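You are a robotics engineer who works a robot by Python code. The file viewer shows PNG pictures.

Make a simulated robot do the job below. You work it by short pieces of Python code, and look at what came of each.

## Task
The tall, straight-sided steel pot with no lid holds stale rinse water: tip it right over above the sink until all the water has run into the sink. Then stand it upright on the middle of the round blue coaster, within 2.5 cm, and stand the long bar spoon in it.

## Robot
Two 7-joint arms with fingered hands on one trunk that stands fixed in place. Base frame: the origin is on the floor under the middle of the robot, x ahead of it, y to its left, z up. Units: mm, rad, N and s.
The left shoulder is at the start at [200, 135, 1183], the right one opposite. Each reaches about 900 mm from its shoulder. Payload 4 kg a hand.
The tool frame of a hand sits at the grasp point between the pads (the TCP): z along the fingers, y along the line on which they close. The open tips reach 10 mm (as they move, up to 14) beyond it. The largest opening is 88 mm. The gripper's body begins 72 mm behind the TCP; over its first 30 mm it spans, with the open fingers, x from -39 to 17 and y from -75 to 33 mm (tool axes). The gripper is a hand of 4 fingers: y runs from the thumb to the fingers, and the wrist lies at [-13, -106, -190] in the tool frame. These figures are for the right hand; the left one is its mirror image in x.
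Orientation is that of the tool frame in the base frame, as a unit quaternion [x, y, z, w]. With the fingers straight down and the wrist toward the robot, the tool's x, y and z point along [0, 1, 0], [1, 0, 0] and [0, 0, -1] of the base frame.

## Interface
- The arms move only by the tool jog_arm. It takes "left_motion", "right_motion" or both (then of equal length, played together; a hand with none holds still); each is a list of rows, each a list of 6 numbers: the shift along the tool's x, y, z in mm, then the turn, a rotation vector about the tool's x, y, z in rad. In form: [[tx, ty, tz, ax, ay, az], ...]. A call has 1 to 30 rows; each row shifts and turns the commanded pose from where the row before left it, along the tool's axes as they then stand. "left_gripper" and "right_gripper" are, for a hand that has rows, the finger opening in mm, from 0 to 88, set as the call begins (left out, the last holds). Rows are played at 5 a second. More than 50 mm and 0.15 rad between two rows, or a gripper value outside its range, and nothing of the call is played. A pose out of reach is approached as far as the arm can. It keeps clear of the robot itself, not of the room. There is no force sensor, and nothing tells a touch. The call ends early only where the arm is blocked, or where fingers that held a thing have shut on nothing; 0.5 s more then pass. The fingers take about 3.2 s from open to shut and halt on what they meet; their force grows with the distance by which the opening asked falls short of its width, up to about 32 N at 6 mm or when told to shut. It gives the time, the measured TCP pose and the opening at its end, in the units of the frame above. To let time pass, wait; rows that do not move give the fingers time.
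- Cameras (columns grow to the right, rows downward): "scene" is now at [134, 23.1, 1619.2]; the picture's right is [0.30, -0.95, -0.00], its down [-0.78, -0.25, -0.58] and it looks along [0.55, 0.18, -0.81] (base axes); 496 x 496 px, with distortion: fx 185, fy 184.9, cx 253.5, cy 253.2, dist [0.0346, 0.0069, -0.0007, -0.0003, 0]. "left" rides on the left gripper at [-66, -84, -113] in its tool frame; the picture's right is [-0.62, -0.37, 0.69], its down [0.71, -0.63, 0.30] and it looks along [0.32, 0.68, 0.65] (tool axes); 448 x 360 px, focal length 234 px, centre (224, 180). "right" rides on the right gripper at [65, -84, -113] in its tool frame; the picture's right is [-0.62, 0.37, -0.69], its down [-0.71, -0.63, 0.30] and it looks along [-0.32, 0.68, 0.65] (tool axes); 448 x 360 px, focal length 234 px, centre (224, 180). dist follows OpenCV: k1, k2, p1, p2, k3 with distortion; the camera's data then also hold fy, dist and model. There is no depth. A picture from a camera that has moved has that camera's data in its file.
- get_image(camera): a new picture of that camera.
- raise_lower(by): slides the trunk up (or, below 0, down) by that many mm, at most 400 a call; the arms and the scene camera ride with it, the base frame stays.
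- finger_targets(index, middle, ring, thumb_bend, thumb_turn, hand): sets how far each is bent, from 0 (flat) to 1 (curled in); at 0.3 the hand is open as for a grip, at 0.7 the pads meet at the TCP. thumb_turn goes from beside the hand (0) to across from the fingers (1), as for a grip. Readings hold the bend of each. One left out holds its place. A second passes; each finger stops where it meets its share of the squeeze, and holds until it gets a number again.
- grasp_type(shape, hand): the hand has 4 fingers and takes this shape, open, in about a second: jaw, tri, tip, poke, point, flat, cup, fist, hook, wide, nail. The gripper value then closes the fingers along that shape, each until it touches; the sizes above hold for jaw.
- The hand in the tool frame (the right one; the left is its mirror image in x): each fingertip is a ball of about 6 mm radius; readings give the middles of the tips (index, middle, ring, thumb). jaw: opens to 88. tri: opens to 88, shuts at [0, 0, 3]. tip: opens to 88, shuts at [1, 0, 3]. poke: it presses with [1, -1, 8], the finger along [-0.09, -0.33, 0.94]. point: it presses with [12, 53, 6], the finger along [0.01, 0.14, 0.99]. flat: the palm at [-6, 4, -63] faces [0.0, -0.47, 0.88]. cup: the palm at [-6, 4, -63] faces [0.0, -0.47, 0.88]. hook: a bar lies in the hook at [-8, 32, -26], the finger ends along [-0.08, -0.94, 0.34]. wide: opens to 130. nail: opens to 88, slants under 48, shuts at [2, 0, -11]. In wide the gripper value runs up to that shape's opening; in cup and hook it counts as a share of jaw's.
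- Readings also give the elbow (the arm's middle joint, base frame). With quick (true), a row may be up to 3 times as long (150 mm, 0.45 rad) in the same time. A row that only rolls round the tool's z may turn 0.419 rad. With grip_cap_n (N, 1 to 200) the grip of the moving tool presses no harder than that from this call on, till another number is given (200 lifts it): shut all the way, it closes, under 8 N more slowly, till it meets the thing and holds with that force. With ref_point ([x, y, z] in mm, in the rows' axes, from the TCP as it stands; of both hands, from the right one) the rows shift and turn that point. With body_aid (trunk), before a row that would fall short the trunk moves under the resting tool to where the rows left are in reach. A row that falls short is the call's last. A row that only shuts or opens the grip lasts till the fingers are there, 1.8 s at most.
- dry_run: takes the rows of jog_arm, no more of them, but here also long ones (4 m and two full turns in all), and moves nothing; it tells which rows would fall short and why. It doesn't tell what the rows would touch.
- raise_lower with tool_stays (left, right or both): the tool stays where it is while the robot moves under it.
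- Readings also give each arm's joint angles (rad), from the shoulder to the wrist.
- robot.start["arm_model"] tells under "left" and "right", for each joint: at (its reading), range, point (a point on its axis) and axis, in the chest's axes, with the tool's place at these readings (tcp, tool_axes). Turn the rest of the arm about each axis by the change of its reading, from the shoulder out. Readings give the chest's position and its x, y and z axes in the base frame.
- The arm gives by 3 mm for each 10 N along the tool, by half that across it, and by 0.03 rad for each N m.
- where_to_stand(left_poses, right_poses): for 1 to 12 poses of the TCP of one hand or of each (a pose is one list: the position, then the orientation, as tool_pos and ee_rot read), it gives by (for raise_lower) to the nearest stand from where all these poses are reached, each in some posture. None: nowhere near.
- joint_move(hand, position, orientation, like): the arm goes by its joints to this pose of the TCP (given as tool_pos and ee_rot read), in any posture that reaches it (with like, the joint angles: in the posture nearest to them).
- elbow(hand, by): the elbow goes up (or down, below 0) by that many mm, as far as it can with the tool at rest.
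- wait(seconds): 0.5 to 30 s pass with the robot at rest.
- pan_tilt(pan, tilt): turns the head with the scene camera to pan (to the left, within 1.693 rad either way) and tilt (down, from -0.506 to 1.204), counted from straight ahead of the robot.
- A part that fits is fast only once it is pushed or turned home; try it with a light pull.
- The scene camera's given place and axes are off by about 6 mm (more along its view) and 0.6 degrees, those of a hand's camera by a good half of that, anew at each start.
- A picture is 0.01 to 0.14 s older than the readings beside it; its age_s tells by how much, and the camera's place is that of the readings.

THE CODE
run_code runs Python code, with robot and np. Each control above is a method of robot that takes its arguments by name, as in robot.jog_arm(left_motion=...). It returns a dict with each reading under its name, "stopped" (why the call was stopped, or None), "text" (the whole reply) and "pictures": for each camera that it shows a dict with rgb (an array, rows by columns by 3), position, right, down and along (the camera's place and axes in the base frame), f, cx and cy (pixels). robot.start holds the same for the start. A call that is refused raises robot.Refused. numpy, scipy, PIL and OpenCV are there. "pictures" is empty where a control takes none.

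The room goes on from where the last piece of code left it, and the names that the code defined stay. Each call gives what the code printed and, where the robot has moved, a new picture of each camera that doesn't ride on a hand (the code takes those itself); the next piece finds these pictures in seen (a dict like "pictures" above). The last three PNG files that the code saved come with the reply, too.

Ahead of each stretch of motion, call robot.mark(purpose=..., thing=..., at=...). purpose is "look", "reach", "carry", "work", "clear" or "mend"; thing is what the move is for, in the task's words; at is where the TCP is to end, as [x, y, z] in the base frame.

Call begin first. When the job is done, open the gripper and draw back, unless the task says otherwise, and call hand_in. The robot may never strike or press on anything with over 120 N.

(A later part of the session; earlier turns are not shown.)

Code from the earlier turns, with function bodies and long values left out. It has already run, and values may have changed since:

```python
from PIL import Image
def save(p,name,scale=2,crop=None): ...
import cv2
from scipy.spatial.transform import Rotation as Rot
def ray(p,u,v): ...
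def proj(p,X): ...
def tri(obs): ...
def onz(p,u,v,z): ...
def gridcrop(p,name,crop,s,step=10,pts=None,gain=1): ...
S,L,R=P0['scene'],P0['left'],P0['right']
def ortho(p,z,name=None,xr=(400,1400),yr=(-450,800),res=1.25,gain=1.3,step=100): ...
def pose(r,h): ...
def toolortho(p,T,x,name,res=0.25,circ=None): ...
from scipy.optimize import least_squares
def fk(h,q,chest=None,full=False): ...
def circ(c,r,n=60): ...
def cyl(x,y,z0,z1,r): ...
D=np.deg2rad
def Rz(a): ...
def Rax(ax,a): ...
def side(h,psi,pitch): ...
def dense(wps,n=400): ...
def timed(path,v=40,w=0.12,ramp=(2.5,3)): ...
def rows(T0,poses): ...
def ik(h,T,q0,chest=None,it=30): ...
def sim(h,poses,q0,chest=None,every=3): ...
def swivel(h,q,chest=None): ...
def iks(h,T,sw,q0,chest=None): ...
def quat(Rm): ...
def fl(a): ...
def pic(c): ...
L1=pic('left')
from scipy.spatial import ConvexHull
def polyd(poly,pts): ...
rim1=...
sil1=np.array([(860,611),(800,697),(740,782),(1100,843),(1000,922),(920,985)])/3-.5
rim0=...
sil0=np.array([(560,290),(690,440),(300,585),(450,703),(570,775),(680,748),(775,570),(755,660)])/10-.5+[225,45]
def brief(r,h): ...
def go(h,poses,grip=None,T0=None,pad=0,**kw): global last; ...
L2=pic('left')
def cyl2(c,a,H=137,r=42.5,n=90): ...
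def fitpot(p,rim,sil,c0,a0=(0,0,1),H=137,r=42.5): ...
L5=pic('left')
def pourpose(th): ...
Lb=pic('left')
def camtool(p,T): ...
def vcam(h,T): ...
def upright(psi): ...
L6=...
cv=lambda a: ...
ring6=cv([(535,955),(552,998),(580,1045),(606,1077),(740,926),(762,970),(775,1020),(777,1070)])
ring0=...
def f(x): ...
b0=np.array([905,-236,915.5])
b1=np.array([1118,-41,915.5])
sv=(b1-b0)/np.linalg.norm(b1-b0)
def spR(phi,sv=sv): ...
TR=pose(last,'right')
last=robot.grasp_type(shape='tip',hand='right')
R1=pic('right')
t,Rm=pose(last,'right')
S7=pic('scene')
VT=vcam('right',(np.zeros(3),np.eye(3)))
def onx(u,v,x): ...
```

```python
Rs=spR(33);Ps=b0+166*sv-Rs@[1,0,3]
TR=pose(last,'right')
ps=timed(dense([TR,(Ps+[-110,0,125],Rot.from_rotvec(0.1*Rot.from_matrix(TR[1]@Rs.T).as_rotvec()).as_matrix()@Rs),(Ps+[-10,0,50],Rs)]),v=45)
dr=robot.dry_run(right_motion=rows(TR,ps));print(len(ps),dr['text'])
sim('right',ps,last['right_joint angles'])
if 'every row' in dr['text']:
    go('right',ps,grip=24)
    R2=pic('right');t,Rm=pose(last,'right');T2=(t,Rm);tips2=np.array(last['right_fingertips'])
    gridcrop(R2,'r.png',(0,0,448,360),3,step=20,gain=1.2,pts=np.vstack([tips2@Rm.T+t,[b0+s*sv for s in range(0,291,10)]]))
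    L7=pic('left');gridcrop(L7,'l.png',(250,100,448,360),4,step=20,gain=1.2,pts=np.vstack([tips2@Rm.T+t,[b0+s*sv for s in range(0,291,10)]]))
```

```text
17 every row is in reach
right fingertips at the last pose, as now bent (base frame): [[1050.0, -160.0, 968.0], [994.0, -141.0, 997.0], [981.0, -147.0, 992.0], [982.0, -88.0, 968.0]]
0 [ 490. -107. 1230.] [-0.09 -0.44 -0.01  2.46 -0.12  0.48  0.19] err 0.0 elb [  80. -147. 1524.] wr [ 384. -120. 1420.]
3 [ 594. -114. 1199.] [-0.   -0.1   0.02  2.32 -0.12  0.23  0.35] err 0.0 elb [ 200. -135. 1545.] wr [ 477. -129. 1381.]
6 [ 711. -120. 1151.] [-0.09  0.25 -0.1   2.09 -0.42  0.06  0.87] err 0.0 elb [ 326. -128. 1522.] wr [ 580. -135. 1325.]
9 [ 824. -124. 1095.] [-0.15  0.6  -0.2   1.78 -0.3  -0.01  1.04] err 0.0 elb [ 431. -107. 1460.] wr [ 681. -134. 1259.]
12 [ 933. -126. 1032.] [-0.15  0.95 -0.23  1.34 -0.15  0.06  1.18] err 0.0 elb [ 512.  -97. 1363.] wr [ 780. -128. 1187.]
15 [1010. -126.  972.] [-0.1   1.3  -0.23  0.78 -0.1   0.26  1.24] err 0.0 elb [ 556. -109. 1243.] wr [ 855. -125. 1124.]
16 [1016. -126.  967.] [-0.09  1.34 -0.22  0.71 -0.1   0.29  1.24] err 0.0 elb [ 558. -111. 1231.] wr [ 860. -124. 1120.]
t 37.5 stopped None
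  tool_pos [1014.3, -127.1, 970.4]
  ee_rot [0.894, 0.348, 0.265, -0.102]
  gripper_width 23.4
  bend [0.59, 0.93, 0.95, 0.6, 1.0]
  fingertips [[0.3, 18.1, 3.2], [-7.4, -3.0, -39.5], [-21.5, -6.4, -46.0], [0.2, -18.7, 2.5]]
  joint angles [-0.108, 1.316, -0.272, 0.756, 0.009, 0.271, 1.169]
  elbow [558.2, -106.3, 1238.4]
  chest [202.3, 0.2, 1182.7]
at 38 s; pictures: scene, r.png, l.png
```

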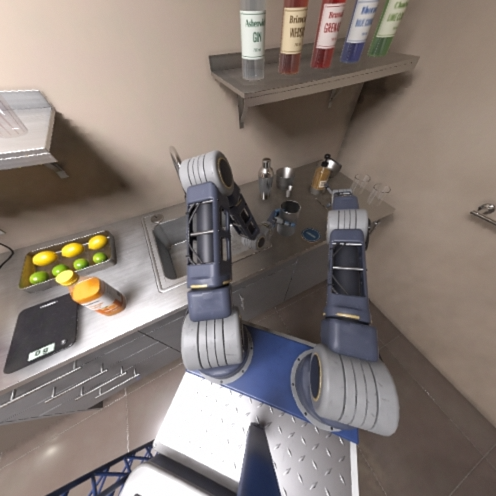

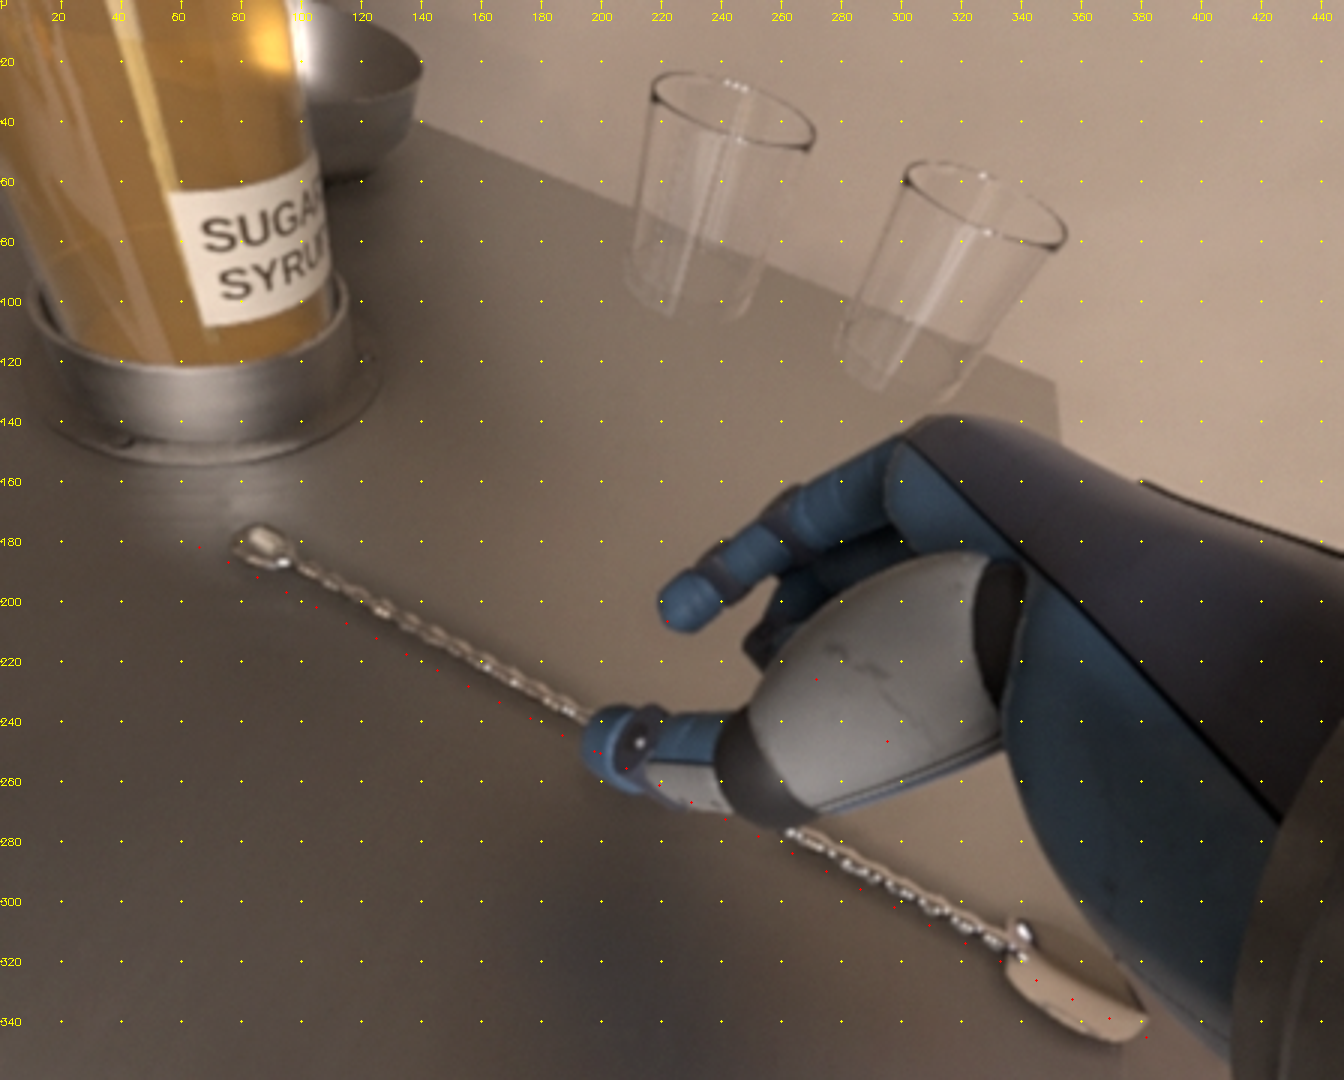

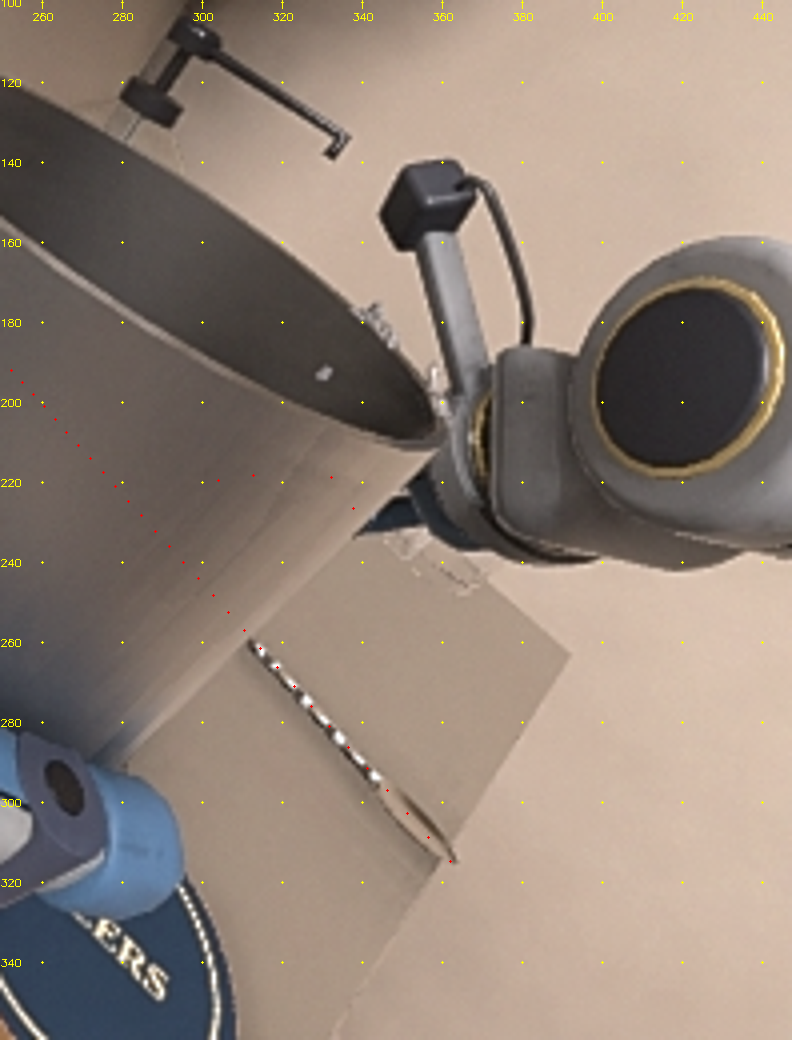

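```python
def nomcam(h):
    if h=='left': pos=[-66,-84,-113];A=[[-.6206,-.3693,.6916],[.7139,-.6311,.3035],[.3245,.6821,.6553]]
    else: pos=[65,-84,-113];A=[[-.6206,.3693,-.6916],[-.7139,-.6311,.3035],[-.3245,.6821,.6553]]
    return dict(position=np.array(pos,float),right=np.array(A[0]),down=np.array(A[1]),along=np.array(A[2]),f=233.7,cx=224,cy=180)
tiles=[]
TIPS=[('left',L,[-5.0,48.6,1.7]),('left',L,[9.5,50.2,3.1]),('left',L,[22.6,49.9,.1]),('left',L,[0,-49.9,.6]),('left',L1,[-4.9,70.8,-11.9]),('left',L6,[0,-51.1,1.1]),
('right',R,[5.3,49.5,2.1]),('right',R,[-8.3,49.6,3.2]),('right',R,[-22.7,49.7,.1]),('right',R,[-.1,-50.2,1.2]),('right',R2,tips2[0]),('right',R2,tips2[3])]
for h,p,x in TIPS:
    nc=nomcam(h);u,v=proj(nc,np.array(x))[0];u0,v0=int(u)-22,int(v)-20
    im=np.array(Image.fromarray(np.clip(p['rgb']*1.5,0,255).astype(np.uint8)).crop((u0,v0,u0+50,v0+50)).resize((300,300),Image.BICUBIC))
    rr=6*233.7/((np.array(x)-nc['position'])@nc['along']);c_=(int((u-u0+.5)*6),int((v-v0+.5)*6))
    cv2.circle(im,c_,int(rr*6),(255,0,0),1);cv2.circle(im,c_,1,(255,0,0),-1);tiles.append(im);print(h,x,round(u,1),round(v,1),c_)
Image.fromarray(np.vstack([np.hstack(tiles[i:i+3]) for i in range(0,12,3)])).save('r.png')
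```

```text
left [-5.0, 48.6, 1.7] 214.5 173.3 (138, 124)
left [9.5, 50.2, 3.1] 204.4 185.4 (137, 125)
left [22.6, 49.9, 0.1] 192.5 195.7 (137, 127)
left [0, -49.9, 0.6] 273.1 297.9 (135, 128)
left [-4.9, 70.8, -11.9] 193.3 151.5 (136, 125)
left [0, -51.1, 1.1] 274.8 300.1 (139, 123)
right [5.3, 49.5, 2.1] 232.5 171.6 (137, 126)
right [-8.3, 49.6, 3.2] 241.7 184.0 (139, 123)
right [-22.7, 49.7, 0.1] 254.9 195.1 (140, 123)
right [-0.1, -50.2, 1.2] 172.8 297.4 (139, 125)
right [ 0.3 18.1  3.2] 220.5 203.8 (137, 128)
right [  0.2 -18.7   2.5] 198.3 246.4 (136, 125)
at 38 s; pictures: r.png
```

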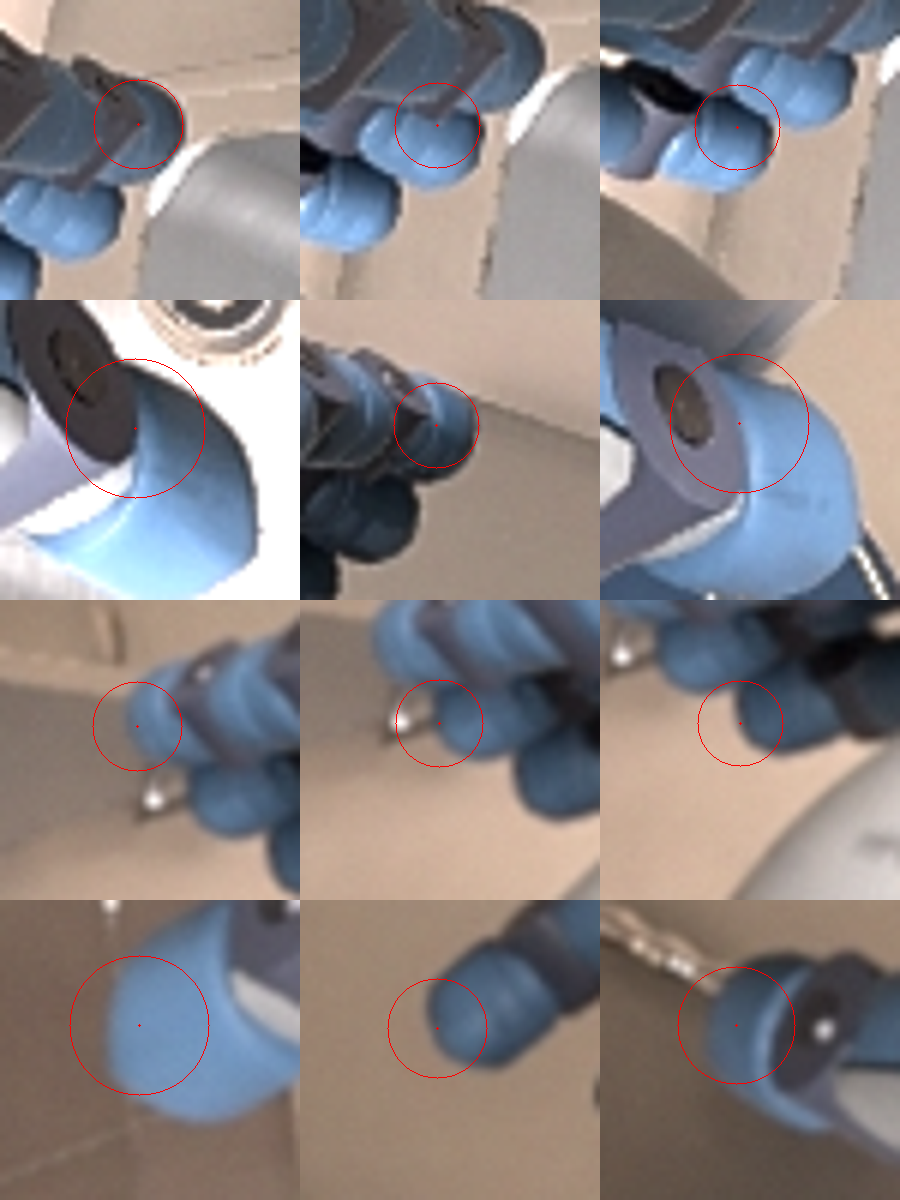

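```python
views={'S':('scene',S),'L':('left',L),'L1':('left',L1),'L2':('left',L2),'L5':('left',L5),'Lb':('left',Lb),'L6':('left',L6),'R':('right',R),'R2':('right',R2)}
def avgv(a,b):
    o=dict(a)
    for k in ('position','right','down','along'):o[k]=(a[k]+b[k])/2
    return o
views['L6']=('left',avgv(L6,L7));views['R']=('right',avgv(R,R1))
def adj(p,e):
    A=np.array([p['right'],p['down'],p['along']]).T;o=dict(p);o['position']=p['position']+A@e[:3];A=A@Rot.from_rotvec(e[3:6]).as_matrix()
    o['right'],o['down'],o['along']=A.T;return o
feat={'far':[('L',297.3,22.5,1),('L1',423.5,324.3,1.5),('L2',409,326,1.5),('R2',78.5,178.5,2.5)],
'neck':[('L6',345.5,297.5,1.5),('R2',338,314.5,2),('R',226,150,1.5)],
'tip':[('L6',363.7,315,1),('R2',382,340,2),('R',229,161.5,1)],
'corner':[('L6',392,262.7,.7),('R2',351,126.5,.8)],
'nozzle':[('L6',332.5,138.3,.7),('R',275.7,65.5,.8)],
'knob':[('L6',298.5,108.5,1),('R',270.5,34.5,.8),('S',326.8,156,.7)],
'coaster':[('S',310.3,234.2,.5),('L',394.7,40.7,.6),('R',172,129.3,.6)],
'plug':[('L',174.5,328,1.5),('L5',125,118.5,1),('S',155.3,216,1)],
'shaker':[('S',266.3,159.5,.7),('L',185.5,72.5,1),('L1',336,82,1.2),('Lb',130,111.5,1.5)]}
tipoff=[(0,1.5),(-.3,3),(-1.5,3.5),(7,13),(0,1.3),(6.5,11),(6,-2),(6.5,-1),(7,-2),(7.5,1.5),(7.3,-2),(6,1)]
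rodobs={'R2':[(100,189),(127,202.3),(160,220),(190,236.5),(264,276),(300,295.7),(331,312.3)],'L6':[(312,260.3),(327,276.5),(341,292)],'L':[(308,16.3),(322,9),(338,.5)],'L1':[(440,344.5),(446,354)]}
rim2=np.array([(388,235),(405,212),(450,216),(520,242),(600,285),(660,335),(696,390),(680,417),(630,413),(560,386),(480,345),(420,292)])/2-.5
sil2=np.array([(368,290),(345,355),(326,408),(252,570),(255,645),(300,693),(365,711),(425,690),(650,452),(590,522),(535,587)])/2-.5
potobs=[('L',rim0,sil0),('L1',rim1,sil1),('L2',rim2,sil2)]
def runBA():
    names=list(feat);vn=list(views);cn=['scene','left','right']
    def unpack(x):
        M={c:x[6*i:6*i+6] for i,c in enumerate(cn)};k=18
        E={v:x[k+6*i:k+6*i+6] for i,v in enumerate(vn)};k+=6*len(vn)
        X={n:x[k+3*i:k+3*i+3] for i,n in enumerate(names)};k+=3*len(names)
        return M,E,X,x[k:]
    def res(x,show=False):
        M,E,X,y=unpack(x);out=[]
        for c_ in cn: out+=list(M[c_]/(np.array([3.5,3.5,7,.006,.006,.006])*(1.8 if c_=='scene' else 1)))
        for v in vn: out+=list(E[v]/np.array([1,1,1,.003,.003,.003]))
        Vv={v:adj(views[v][1],M[views[v][0]]+E[v]) for v in vn}
        for n in names:
            for v,u,w,sg in feat[n]:
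                e=(proj(Vv[v],X[n])[0]-[u,w]);out+=list(e/sg)
                if show: print(n,v,e.round(1),end='; ')
        for (h,p,xx),o in zip(TIPS,tipoff):
            off=(y[0:3] if xx[1]<0 else y[3:6])*([-1,1,1] if h=='left' else [1,1,1]);nc=nomcam(h)
            out+=list((proj(adj(nc,M[h]),np.array(xx)+off)[0]-proj(nc,np.array(xx))[0]-o)/(2.5 if xx[1]<0 else 1.3))
        out+=list(y[:6]/1.2)
        rod=np.array([930*np.array([1,0,0])+[0,y[6],y[7]],1100*np.array([1,0,0])+[0,y[8],y[9]]])
        for v,pts in rodobs.items():
            a_,b_=proj(Vv[v],rod);n_=np.array([a_[1]-b_[1],b_[0]-a_[0]]);n_/=np.linalg.norm(n_);out+=list((np.array(pts)-a_)@n_/1.0)
        dd=(rod[1]-rod[0])/np.linalg.norm(rod[1]-rod[0])
        for n in ('far','neck'): out+=list(np.cross(X[n]-rod[0],dd)/1.0)
        out+=list(polyd(proj(Vv['L6'],circ(X['coaster'],y[10],60)),ring6)/1.2)+list(polyd(proj(Vv['L'],circ(X['coaster'],y[10],60)),ring0)/1.0)
        for v,rim,sil in potobs:
            top=proj(Vv[v],circ((y[11],y[12],y[14]),y[15],60));al=np.vstack([top,proj(Vv[v],circ((y[11],y[12],y[13]),y[15],60))])
            out+=list(polyd(top,rim)/1.5)+list(polyd(al[ConvexHull(al).vertices],sil)/1.5)
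        return np.array(out)
    x0=np.r_[np.zeros(18+6*len(vn)),np.concatenate([tri([(views[v][1],u,w) for v,u,w,_ in feat[n]])[0] for n in names]),np.zeros(6),-213,916,-57,916,41,930,153,911,1048,42]
    s=least_squares(res,x0,x_scale='jac',loss='soft_l1',f_scale=2,max_nfev=30);M,E,X,y=unpack(s.x);res(s.x,True)
    sd=np.sqrt(np.diag(np.linalg.inv(s.jac.T@s.jac)));_,_,SX,sy=unpack(sd)
    print('\ncost',s.cost,len(s.fun));print({k:v.round(4) for k,v in M.items()})
    for n in names:print(n,X[n].round(1),SX[n].round(1))
    print(y.round(1),sy.round(1));return M,E,X,y
np.set_printoptions(suppress=True,linewidth=160)
M,E,X,y=runBA()
```

```text
far L [ 0.3 -0. ]; far L1 [ 0.4 -0.3]; far L2 [0.1 0.1]; far R2 [-0.5 -1.5]; neck L6 [-0.8 -1.2]; neck R2 [0.1 1.1]; neck R [0.8 2.3]; tip L6 [ 0.  -0.2]; tip R2 [0.1 0. ]; tip R [-0.2  0.3]; corner L6 [ 0.2 -0.1]; corner R2 [-0.1  0.1]; nozzle L6 [0.  0.1]; nozzle R [ 0.  -0.1]; knob L6 [0.1 0.5]; knob R [ 0.2 -0.4]; knob S [-0.1  0.1]; coaster S [ 0.  -0.1]; coaster L [-0.4  0.2]; coaster R [ 0. -0.]; plug L [-0.1 -0.2]; plug L5 [-0.2  0.1]; plug S [ 0.1 -0.5]; shaker S [-0.1  0.1]; shaker L [0.2 0.2]; shaker L1 [ 0.4 -0.4]; shaker Lb [ 0.8 -0.7]; 
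cost 24.907996385125315 258
{'scene': array([-0.4748, -2.9386,  2.6457,  0.0062, -0.0029,  0.0025]), 'left': array([-1.5307, -2.5831,  4.3977,  0.0005,  0.0027,  0.0069]), 'right': array([-4.295 ,  0.3535, -0.7026, -0.0004,  0.0006,  0.0026])}
far [1131.1  -44.5  907.2] [3.5 1.6 2.8]
neck [ 935.6 -214.2  910.6] [2.1 2.6 3. ]
tip [ 908.2 -233.8  915.5] [2.1 2.5 2.8]
corner [1156.2 -476.3  908.7] [ 7.4 11.3  5.7]
nozzle [1138.3 -117.  1099. ] [8.4 3.5 2.4]
knob [1210.4  -42.1 1111.3] [9.6 2.7 2.9]
coaster [822.4 -57.1 914.2] [3.  2.1 3.6]
plug [686.5 743.5 937.9] [ 5.9 14.7  8.7]
shaker [1052.5  248.2 1129.8] [5.  1.6 1.6]
[  -0.1   -1.     0.3    0.1    0.6   -1.1 -218.8  910.6  -71.7  907.9   41.1  932.6  155.8  909.2 1047.8   42.3] [0.9 1.  1.1 0.8 1.  1.  3.3 3.  3.5 2.6 0.6 2.5 1.  3.4 1.5 0.6]
at 38 s; pictures: none, as the robot has not moved
```

```python
sv=np.array([170,146.2,0]);sv/=np.linalg.norm(sv)
b0=np.array([908.5,-237.0,910.]);Rs=spR(34.5,sv)
gp=b0+162*sv;print(gp)
def pinch_pose(z,da=0): return (np.r_[gp[:2],z]+da*Rs[:,1]-Rs@[0.5,0,3],Rs)
TR=pose(last,'right')
print(robot.dry_run(right_motion=rows(TR,timed(dense([TR,pinch_pose(906)]),v=15)))['text'])
ps=timed(dense([TR,pinch_pose(918)]),v=16)
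go('right',ps)
def rview(name,p=None):
    p=p or pic('right');t,Rm=pose(last,'right');pa=adj(p,M['right'])
    tp=np.array(last['right_fingertips'])@Rm.T+t;print('tips',tp[[0,3]].round(1),'cam',p['position'])
    gridcrop(pa,name,(130,150,330,310),5,step=20,gain=1.4,pts=np.vstack([tp,[b0+s*sv for s in range(2,291,10)]]));return p
R3=rview('r.png');save(R3,'r2.png')
```

```text
[1031.3260018  -131.36963845  910.        ]
every row is in reach
right fingertips at the last pose, as now bent (base frame): [[1044.0, -143.0, 904.0], [1008.0, -147.0, 935.0], [994.0, -155.0, 933.0], [1020.0, -115.0, 904.0]]
t 39.3 stopped None
  tool_pos [1031.8, -130.2, 920.2]
  ee_rot [0.895, 0.334, 0.277, -0.104]
  gripper_width 23.6
  bend [0.59, 0.93, 0.95, 0.6, 1.0]
  fingertips [[0.3, 18.1, 3.2], [-7.4, -3.0, -39.5], [-21.5, -6.4, -46.0], [0.2, -18.7, 2.5]]
  joint angles [-0.073, 1.55, -0.321, 0.414, 0.028, 0.368, 1.248]
  elbow [559.2, -121.4, 1156.2]
  chest [202.3, 0.1, 1182.7]
tips [[1045.2 -142.5  917.7]
 [1020.7 -115.   918.3]] cam [ 971.6  -73.5 1049. ]
at 39 s; pictures: scene, r.png, r2.png
```

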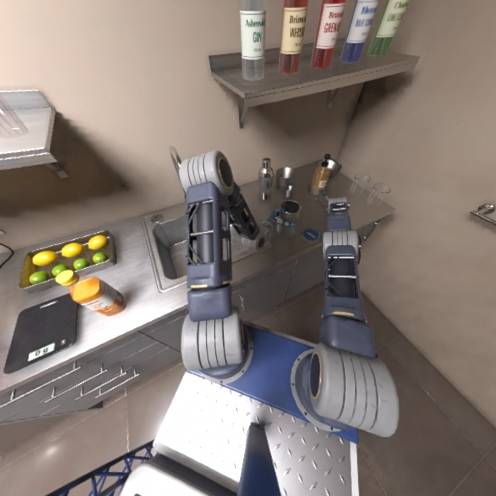

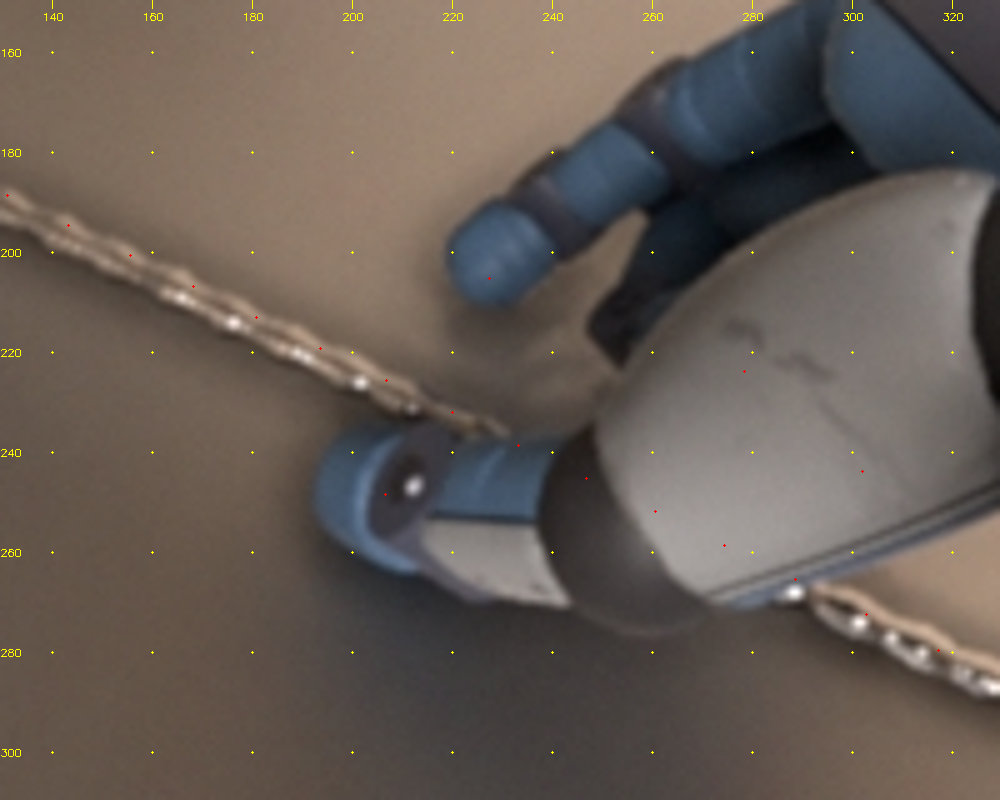

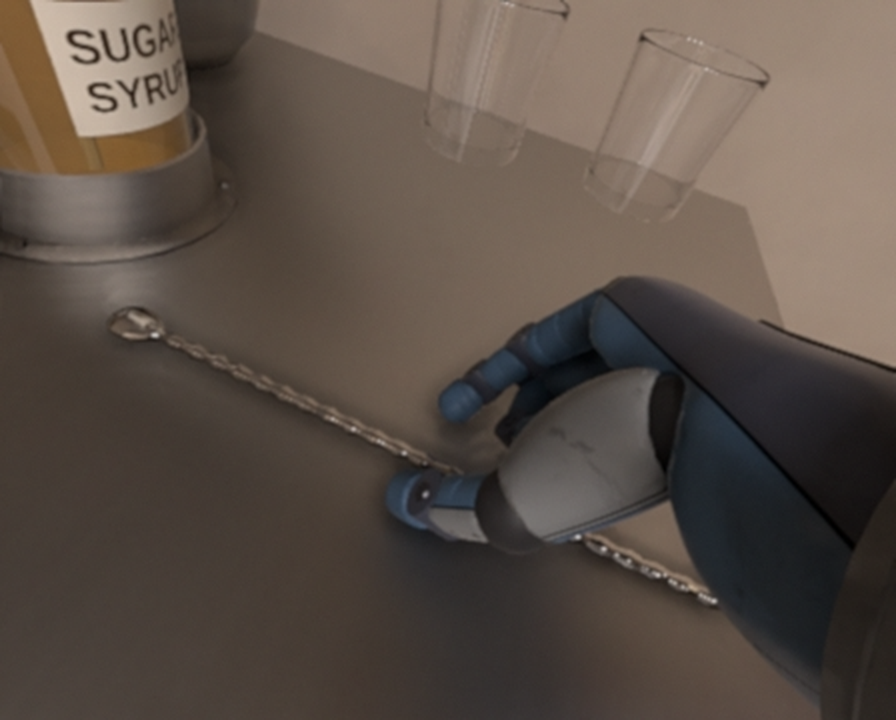

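```python
pa=adj(R3,M['right']);tp=np.array([1045.2,-142.5,917.7])
print([(h,proj(pa,tp-[0,0,2*h])[0].round(1)) for h in (0,6,9,12,15,18)])
go('right',[pinch_pose(z) for z in (914.5,911.5,909.5)],T0=pinch_pose(918))
R4=rview('r.png')
def zoom(p,crop,s,lo,hi):
    a=cv2.GaussianBlur(p['rgb'].astype(float),(0,0),0.6)[crop[1]:crop[3],crop[0]:crop[2]];a=np.clip((a-lo)/(hi-lo)*255,0,255).astype(np.uint8);return cv2.resize(a,None,fx=s,fy=s,interpolation=cv2.INTER_CUBIC)
Image.fromarray(np.hstack([zoom(p,(190,180,270,260),9,40,130) for p in (R3,R4)])).save('r2.png')
def shift(a,b,box):
    ga,gb=[cv2.cvtColor(p['rgb'],cv2.COLOR_RGB2GRAY).astype(np.float32) for p in (a,b)];m=14
    T_=cv2.resize(ga[box[1]:box[3],box[0]:box[2]],None,fx=8,fy=8,interpolation=cv2.INTER_CUBIC);I=cv2.resize(gb[box[1]-m:box[3]+m,box[0]-m:box[2]+m],None,fx=8,fy=8,interpolation=cv2.INTER_CUBIC)
    _,mx,_,l=cv2.minMaxLoc(cv2.matchTemplate(I,T_,cv2.TM_CCOEFF_NORMED));return np.array(l)/8-m,round(mx,2)
Xf=b0+285*sv;print(shift(R3,R4,(48,148,95,178)),'expected',proj(pa,Xf+[0,0,8.5])-proj(pa,Xf))
```

```text
[(0, array([227.4, 205.3])), (6, array([223.7, 214.5])), (9, array([222. , 218.9])), (12, array([220.3, 223. ])), (15, array([218.7, 226.9])), (18, array([217.2, 230.6]))]
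t 40.4 stopped None
  tool_pos [1032.7, -131.8, 916.7]
  ee_rot [0.894, 0.334, 0.281, -0.102]
  gripper_width 22.9
  bend [0.71, 0.94, 0.96, 0.62, 1.0]
  fingertips [[1.8, 5.7, -0.1], [-6.7, -2.0, -41.2], [-21.1, -6.4, -48.2], [2.3, -9.2, 0.1]]
  joint angles [-0.068, 1.571, -0.323, 0.386, 0.028, 0.372, 1.253]
  elbow [562.3, -122.4, 1149.3]
  chest [202.0, 0.2, 1182.7]
tips [[1037.5 -135.2  917.8]
 [1028.1 -123.6  917.9]] cam [ 971.   -73.9 1043.2]
(array([  6.25, -10.75]), 0.74) expected [[-3.13082704 -8.70185012]]
at 40 s; pictures: scene, r.png, r2.png
```

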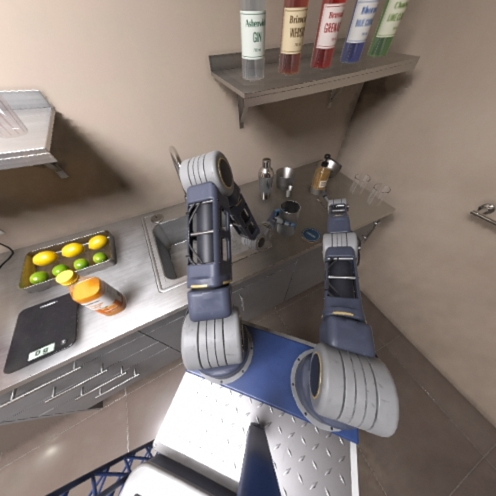

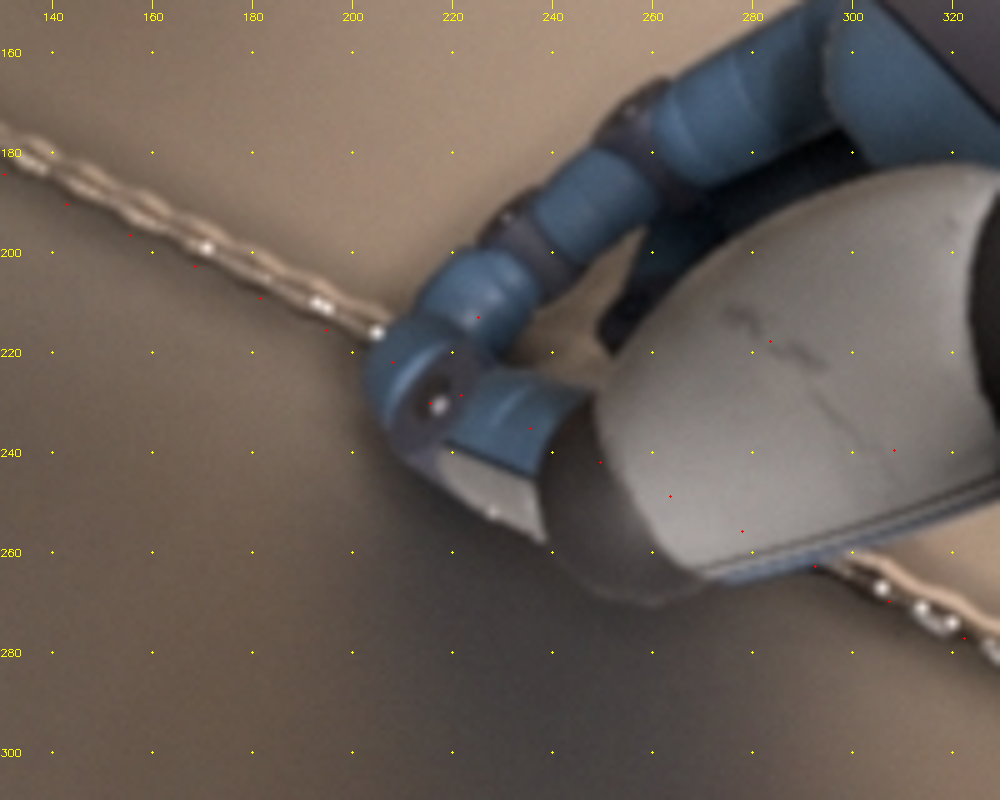

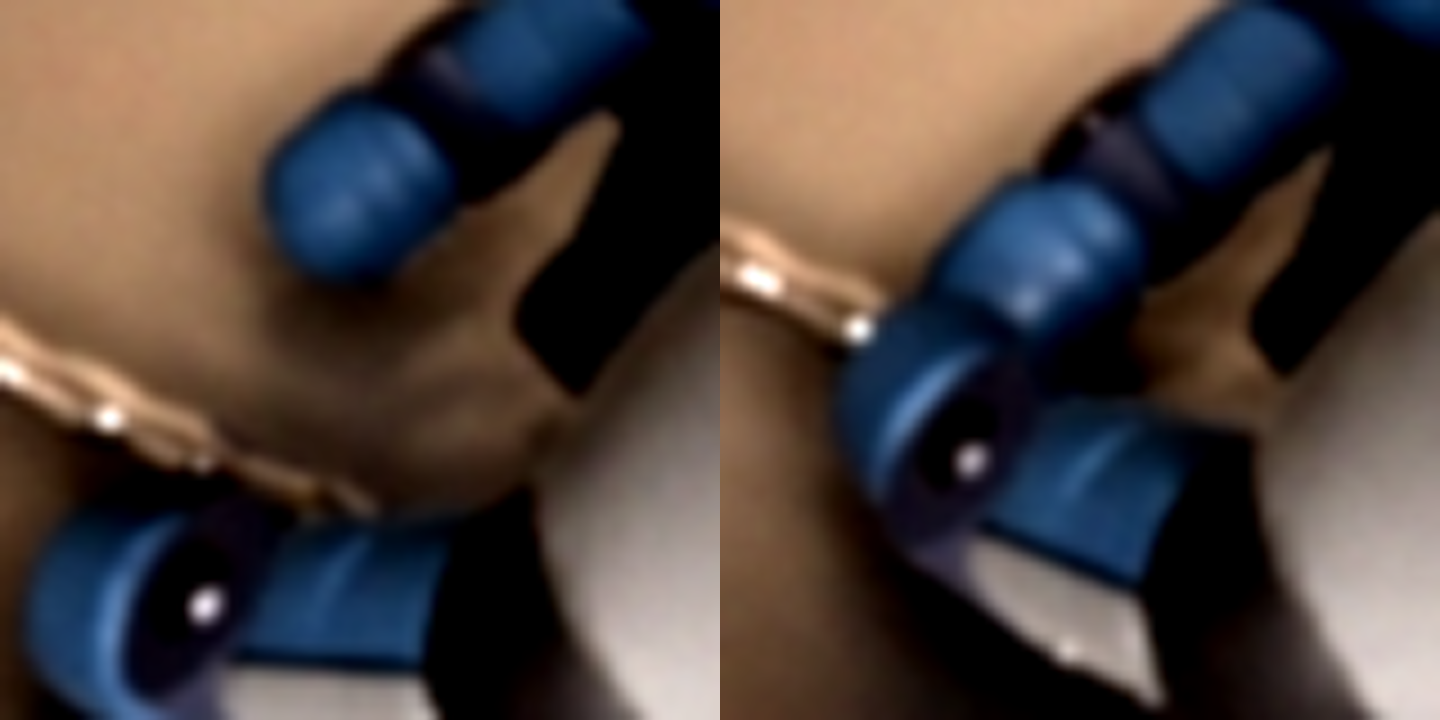

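```python
go('right',[pinch_pose(z) for z in (913.5,916.8)],T0=pinch_pose(909.5))
R5=rview('r.png')
```

```text
t 41.4 stopped None
  tool_pos [1032.2, -130.7, 920.6]
  ee_rot [0.895, 0.333, 0.279, -0.102]
  gripper_width 23.3
  bend [0.62, 0.95, 0.97, 0.6, 1.0]
  fingertips [[0.9, 14.4, 2.1], [-6.4, -3.0, -41.8], [-21.3, -6.3, -49.4], [0.7, -14.2, 2.2]]
  joint angles [-0.073, 1.552, -0.325, 0.414, 0.028, 0.367, 1.251]
  elbow [562.6, -121.7, 1154.6]
  chest [202.3, 0.2, 1182.6]
tips [[1043.1 -140.3  919.4]
 [1024.3 -118.8  919.1]] cam [ 971.7  -72.8 1048.1]
at 41 s; pictures: scene, r.png
```

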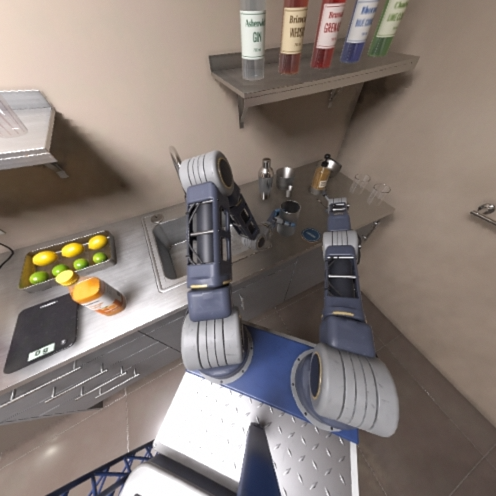

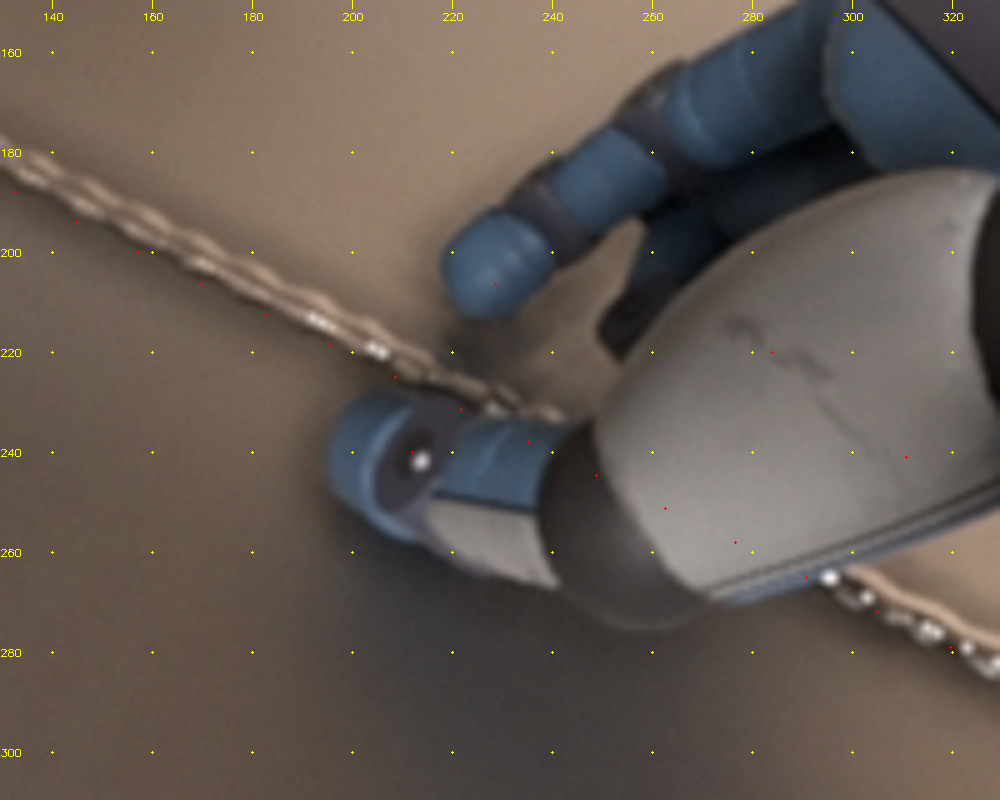

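```python
last=robot.jog_arm(right_motion=[[0.]*6],right_gripper=0,grip_cap_n=8);brief(last,'right')
R6=rview('r.png');save(R6,'r2.png')
```

```text
t 42.5 stopped None
  tool_pos [1032.2, -129.9, 918.1]
  ee_rot [0.895, 0.333, 0.277, -0.102]
  gripper_width 10.0
  bend [0.7, 0.98, 1.0, 0.66, 1.0]
  fingertips [[0.6, 5.9, 1.8], [-6.6, -3.6, -45.8], [-21.3, -4.6, -52.6], [0.8, -7.2, 0.5]]
  joint angles [-0.073, 1.552, -0.323, 0.417, 0.028, 0.367, 1.25]
  elbow [558.7, -122.4, 1155.5]
  chest [202.3, 0.2, 1182.7]
tips [[1037.2 -133.4  917. ]
 [1028.2 -123.8  918.1]] cam [ 971.5  -73.2 1047.7]
at 42 s; pictures: scene, r.png, r2.png
```

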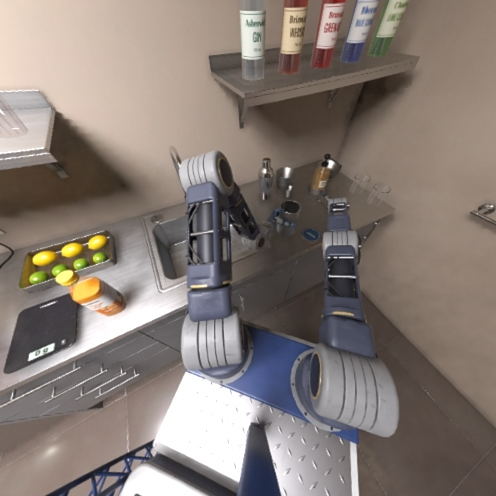

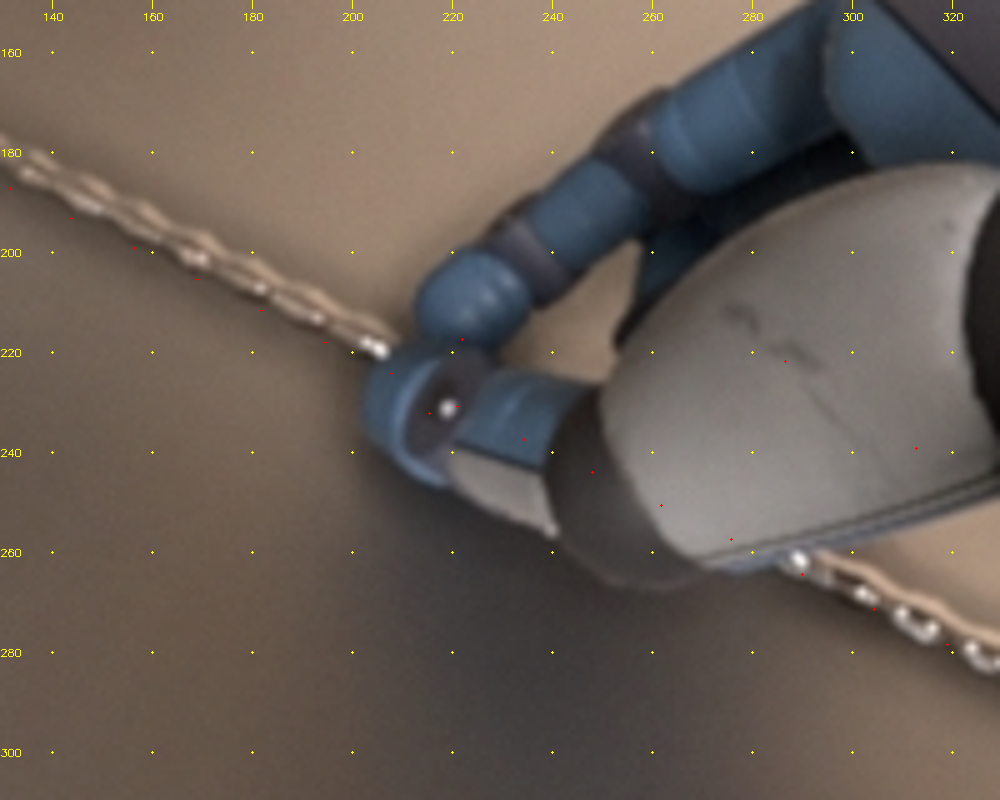

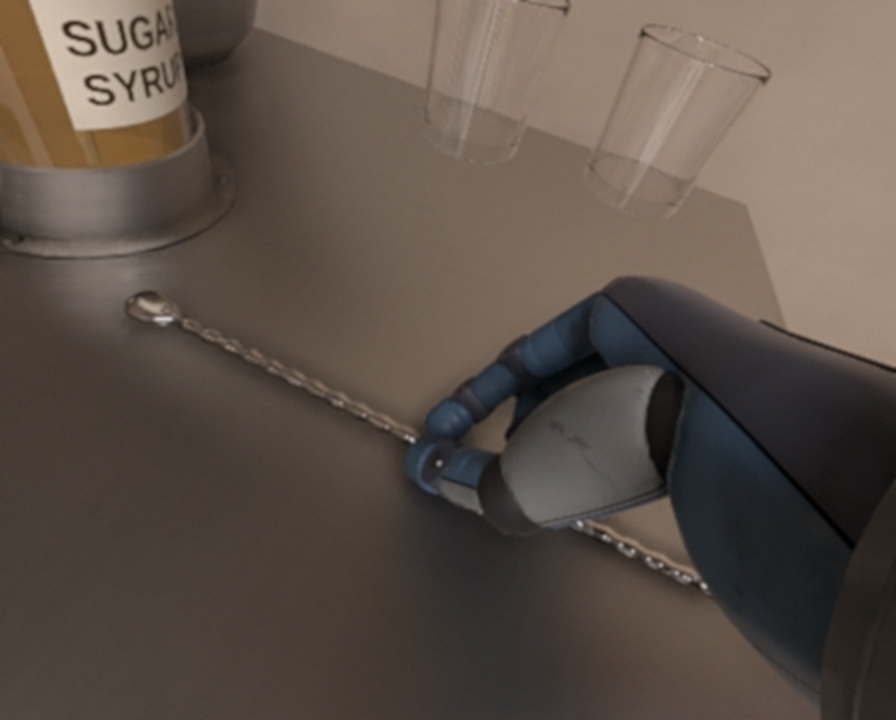

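```python
robot.mark(purpose='carry',thing='long bar spoon',at=fl(pinch_pose(935)[0]))
go('right',[pinch_pose(z) for z in (916.8,919,924,931)],T0=pinch_pose(916.8))
R7=rview('r.png');save(R7,'r2.png')
L8=pic('left');gridcrop(L8,'l.png',(250,200,448,360),5,step=20,gain=1.2)
```

```text
time: 43.9
left_tool_pos: [773.0, 63.8, 1046.0]
left_ee_rot: [0.381, 0.667, -0.304, 0.564]
left_gripper_width: 75.5
left_shape: wide
left_bend: [0.35, 0.39, 0.38, 0.37, 0.97]
left_fingertips: [[-5.0, 44.0, 3.8], [8.8, 39.5, 4.9], [22.0, 41.2, 0.5], [-0.5, -51.0, 1.2]]
left_joint angles: [0.428, 0.951, 0.398, 2.114, -0.511, -1.182, 1.218]
left_elbow: [492.7, 252.3, 1364.6]
right_tool_pos: [1030.2, -130.3, 931.9]
right_ee_rot: [0.895, 0.333, 0.277, -0.102]
right_gripper_width: 0.0
right_shape: tip
right_bend: [0.68, 0.93, 0.95, 0.7, 1.0]
right_fingertips: [[1.2, 4.0, 3.6], [-7.5, -2.7, -38.6], [-20.7, -6.5, -46.3], [-0.1, -6.1, 3.7]]
right_joint angles: [-0.08, 1.503, -0.314, 0.482, 0.03, 0.349, 1.236]
right_elbow: [562.4, -118.4, 1173.2]
right joints allow a turn about the tool's z of: [0.0, -0.698]
trunk travel left (down, up): [-638.0, 132.0]
chest position: [202.4, 0.2, 1182.7]
chest axes: [[1.0, 0.0, -0.002], [0.0, 1.0, -0.0001], [0.002, 0.0001, 1.0]]
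head pan, tilt: [0.305, 0.949]
stopped in row 4 (right hand): the held thing left the tool; the commanded pose is now the measured one
t 43.9 stopped stopped in row 4 (right hand): the held thing left the tool; the commanded pose is now the measured one
  tool_pos [1030.2, -130.3, 931.9]
  ee_rot [0.895, 0.333, 0.277, -0.102]
  gripper_width 0.0
  bend [0.68, 0.93, 0.95, 0.7, 1.0]
  fingertips [[1.2, 4.0, 3.6], [-7.5, -2.7, -38.6], [-20.7, -6.5, -46.3], [-0.1, -6.1, 3.7]]
  joint angles [-0.08, 1.503, -0.314, 0.482, 0.03, 0.349, 1.236]
  elbow [562.4, -118.4, 1173.2]
  chest [202.4, 0.2, 1182.7]
tips [[1035.1 -131.4  929.6]
 [1027.7 -124.4  928.8]] cam [ 970.9  -74.5 1060.6]
at 44 s; pictures: scene, r.png, r2.png, l.png
```

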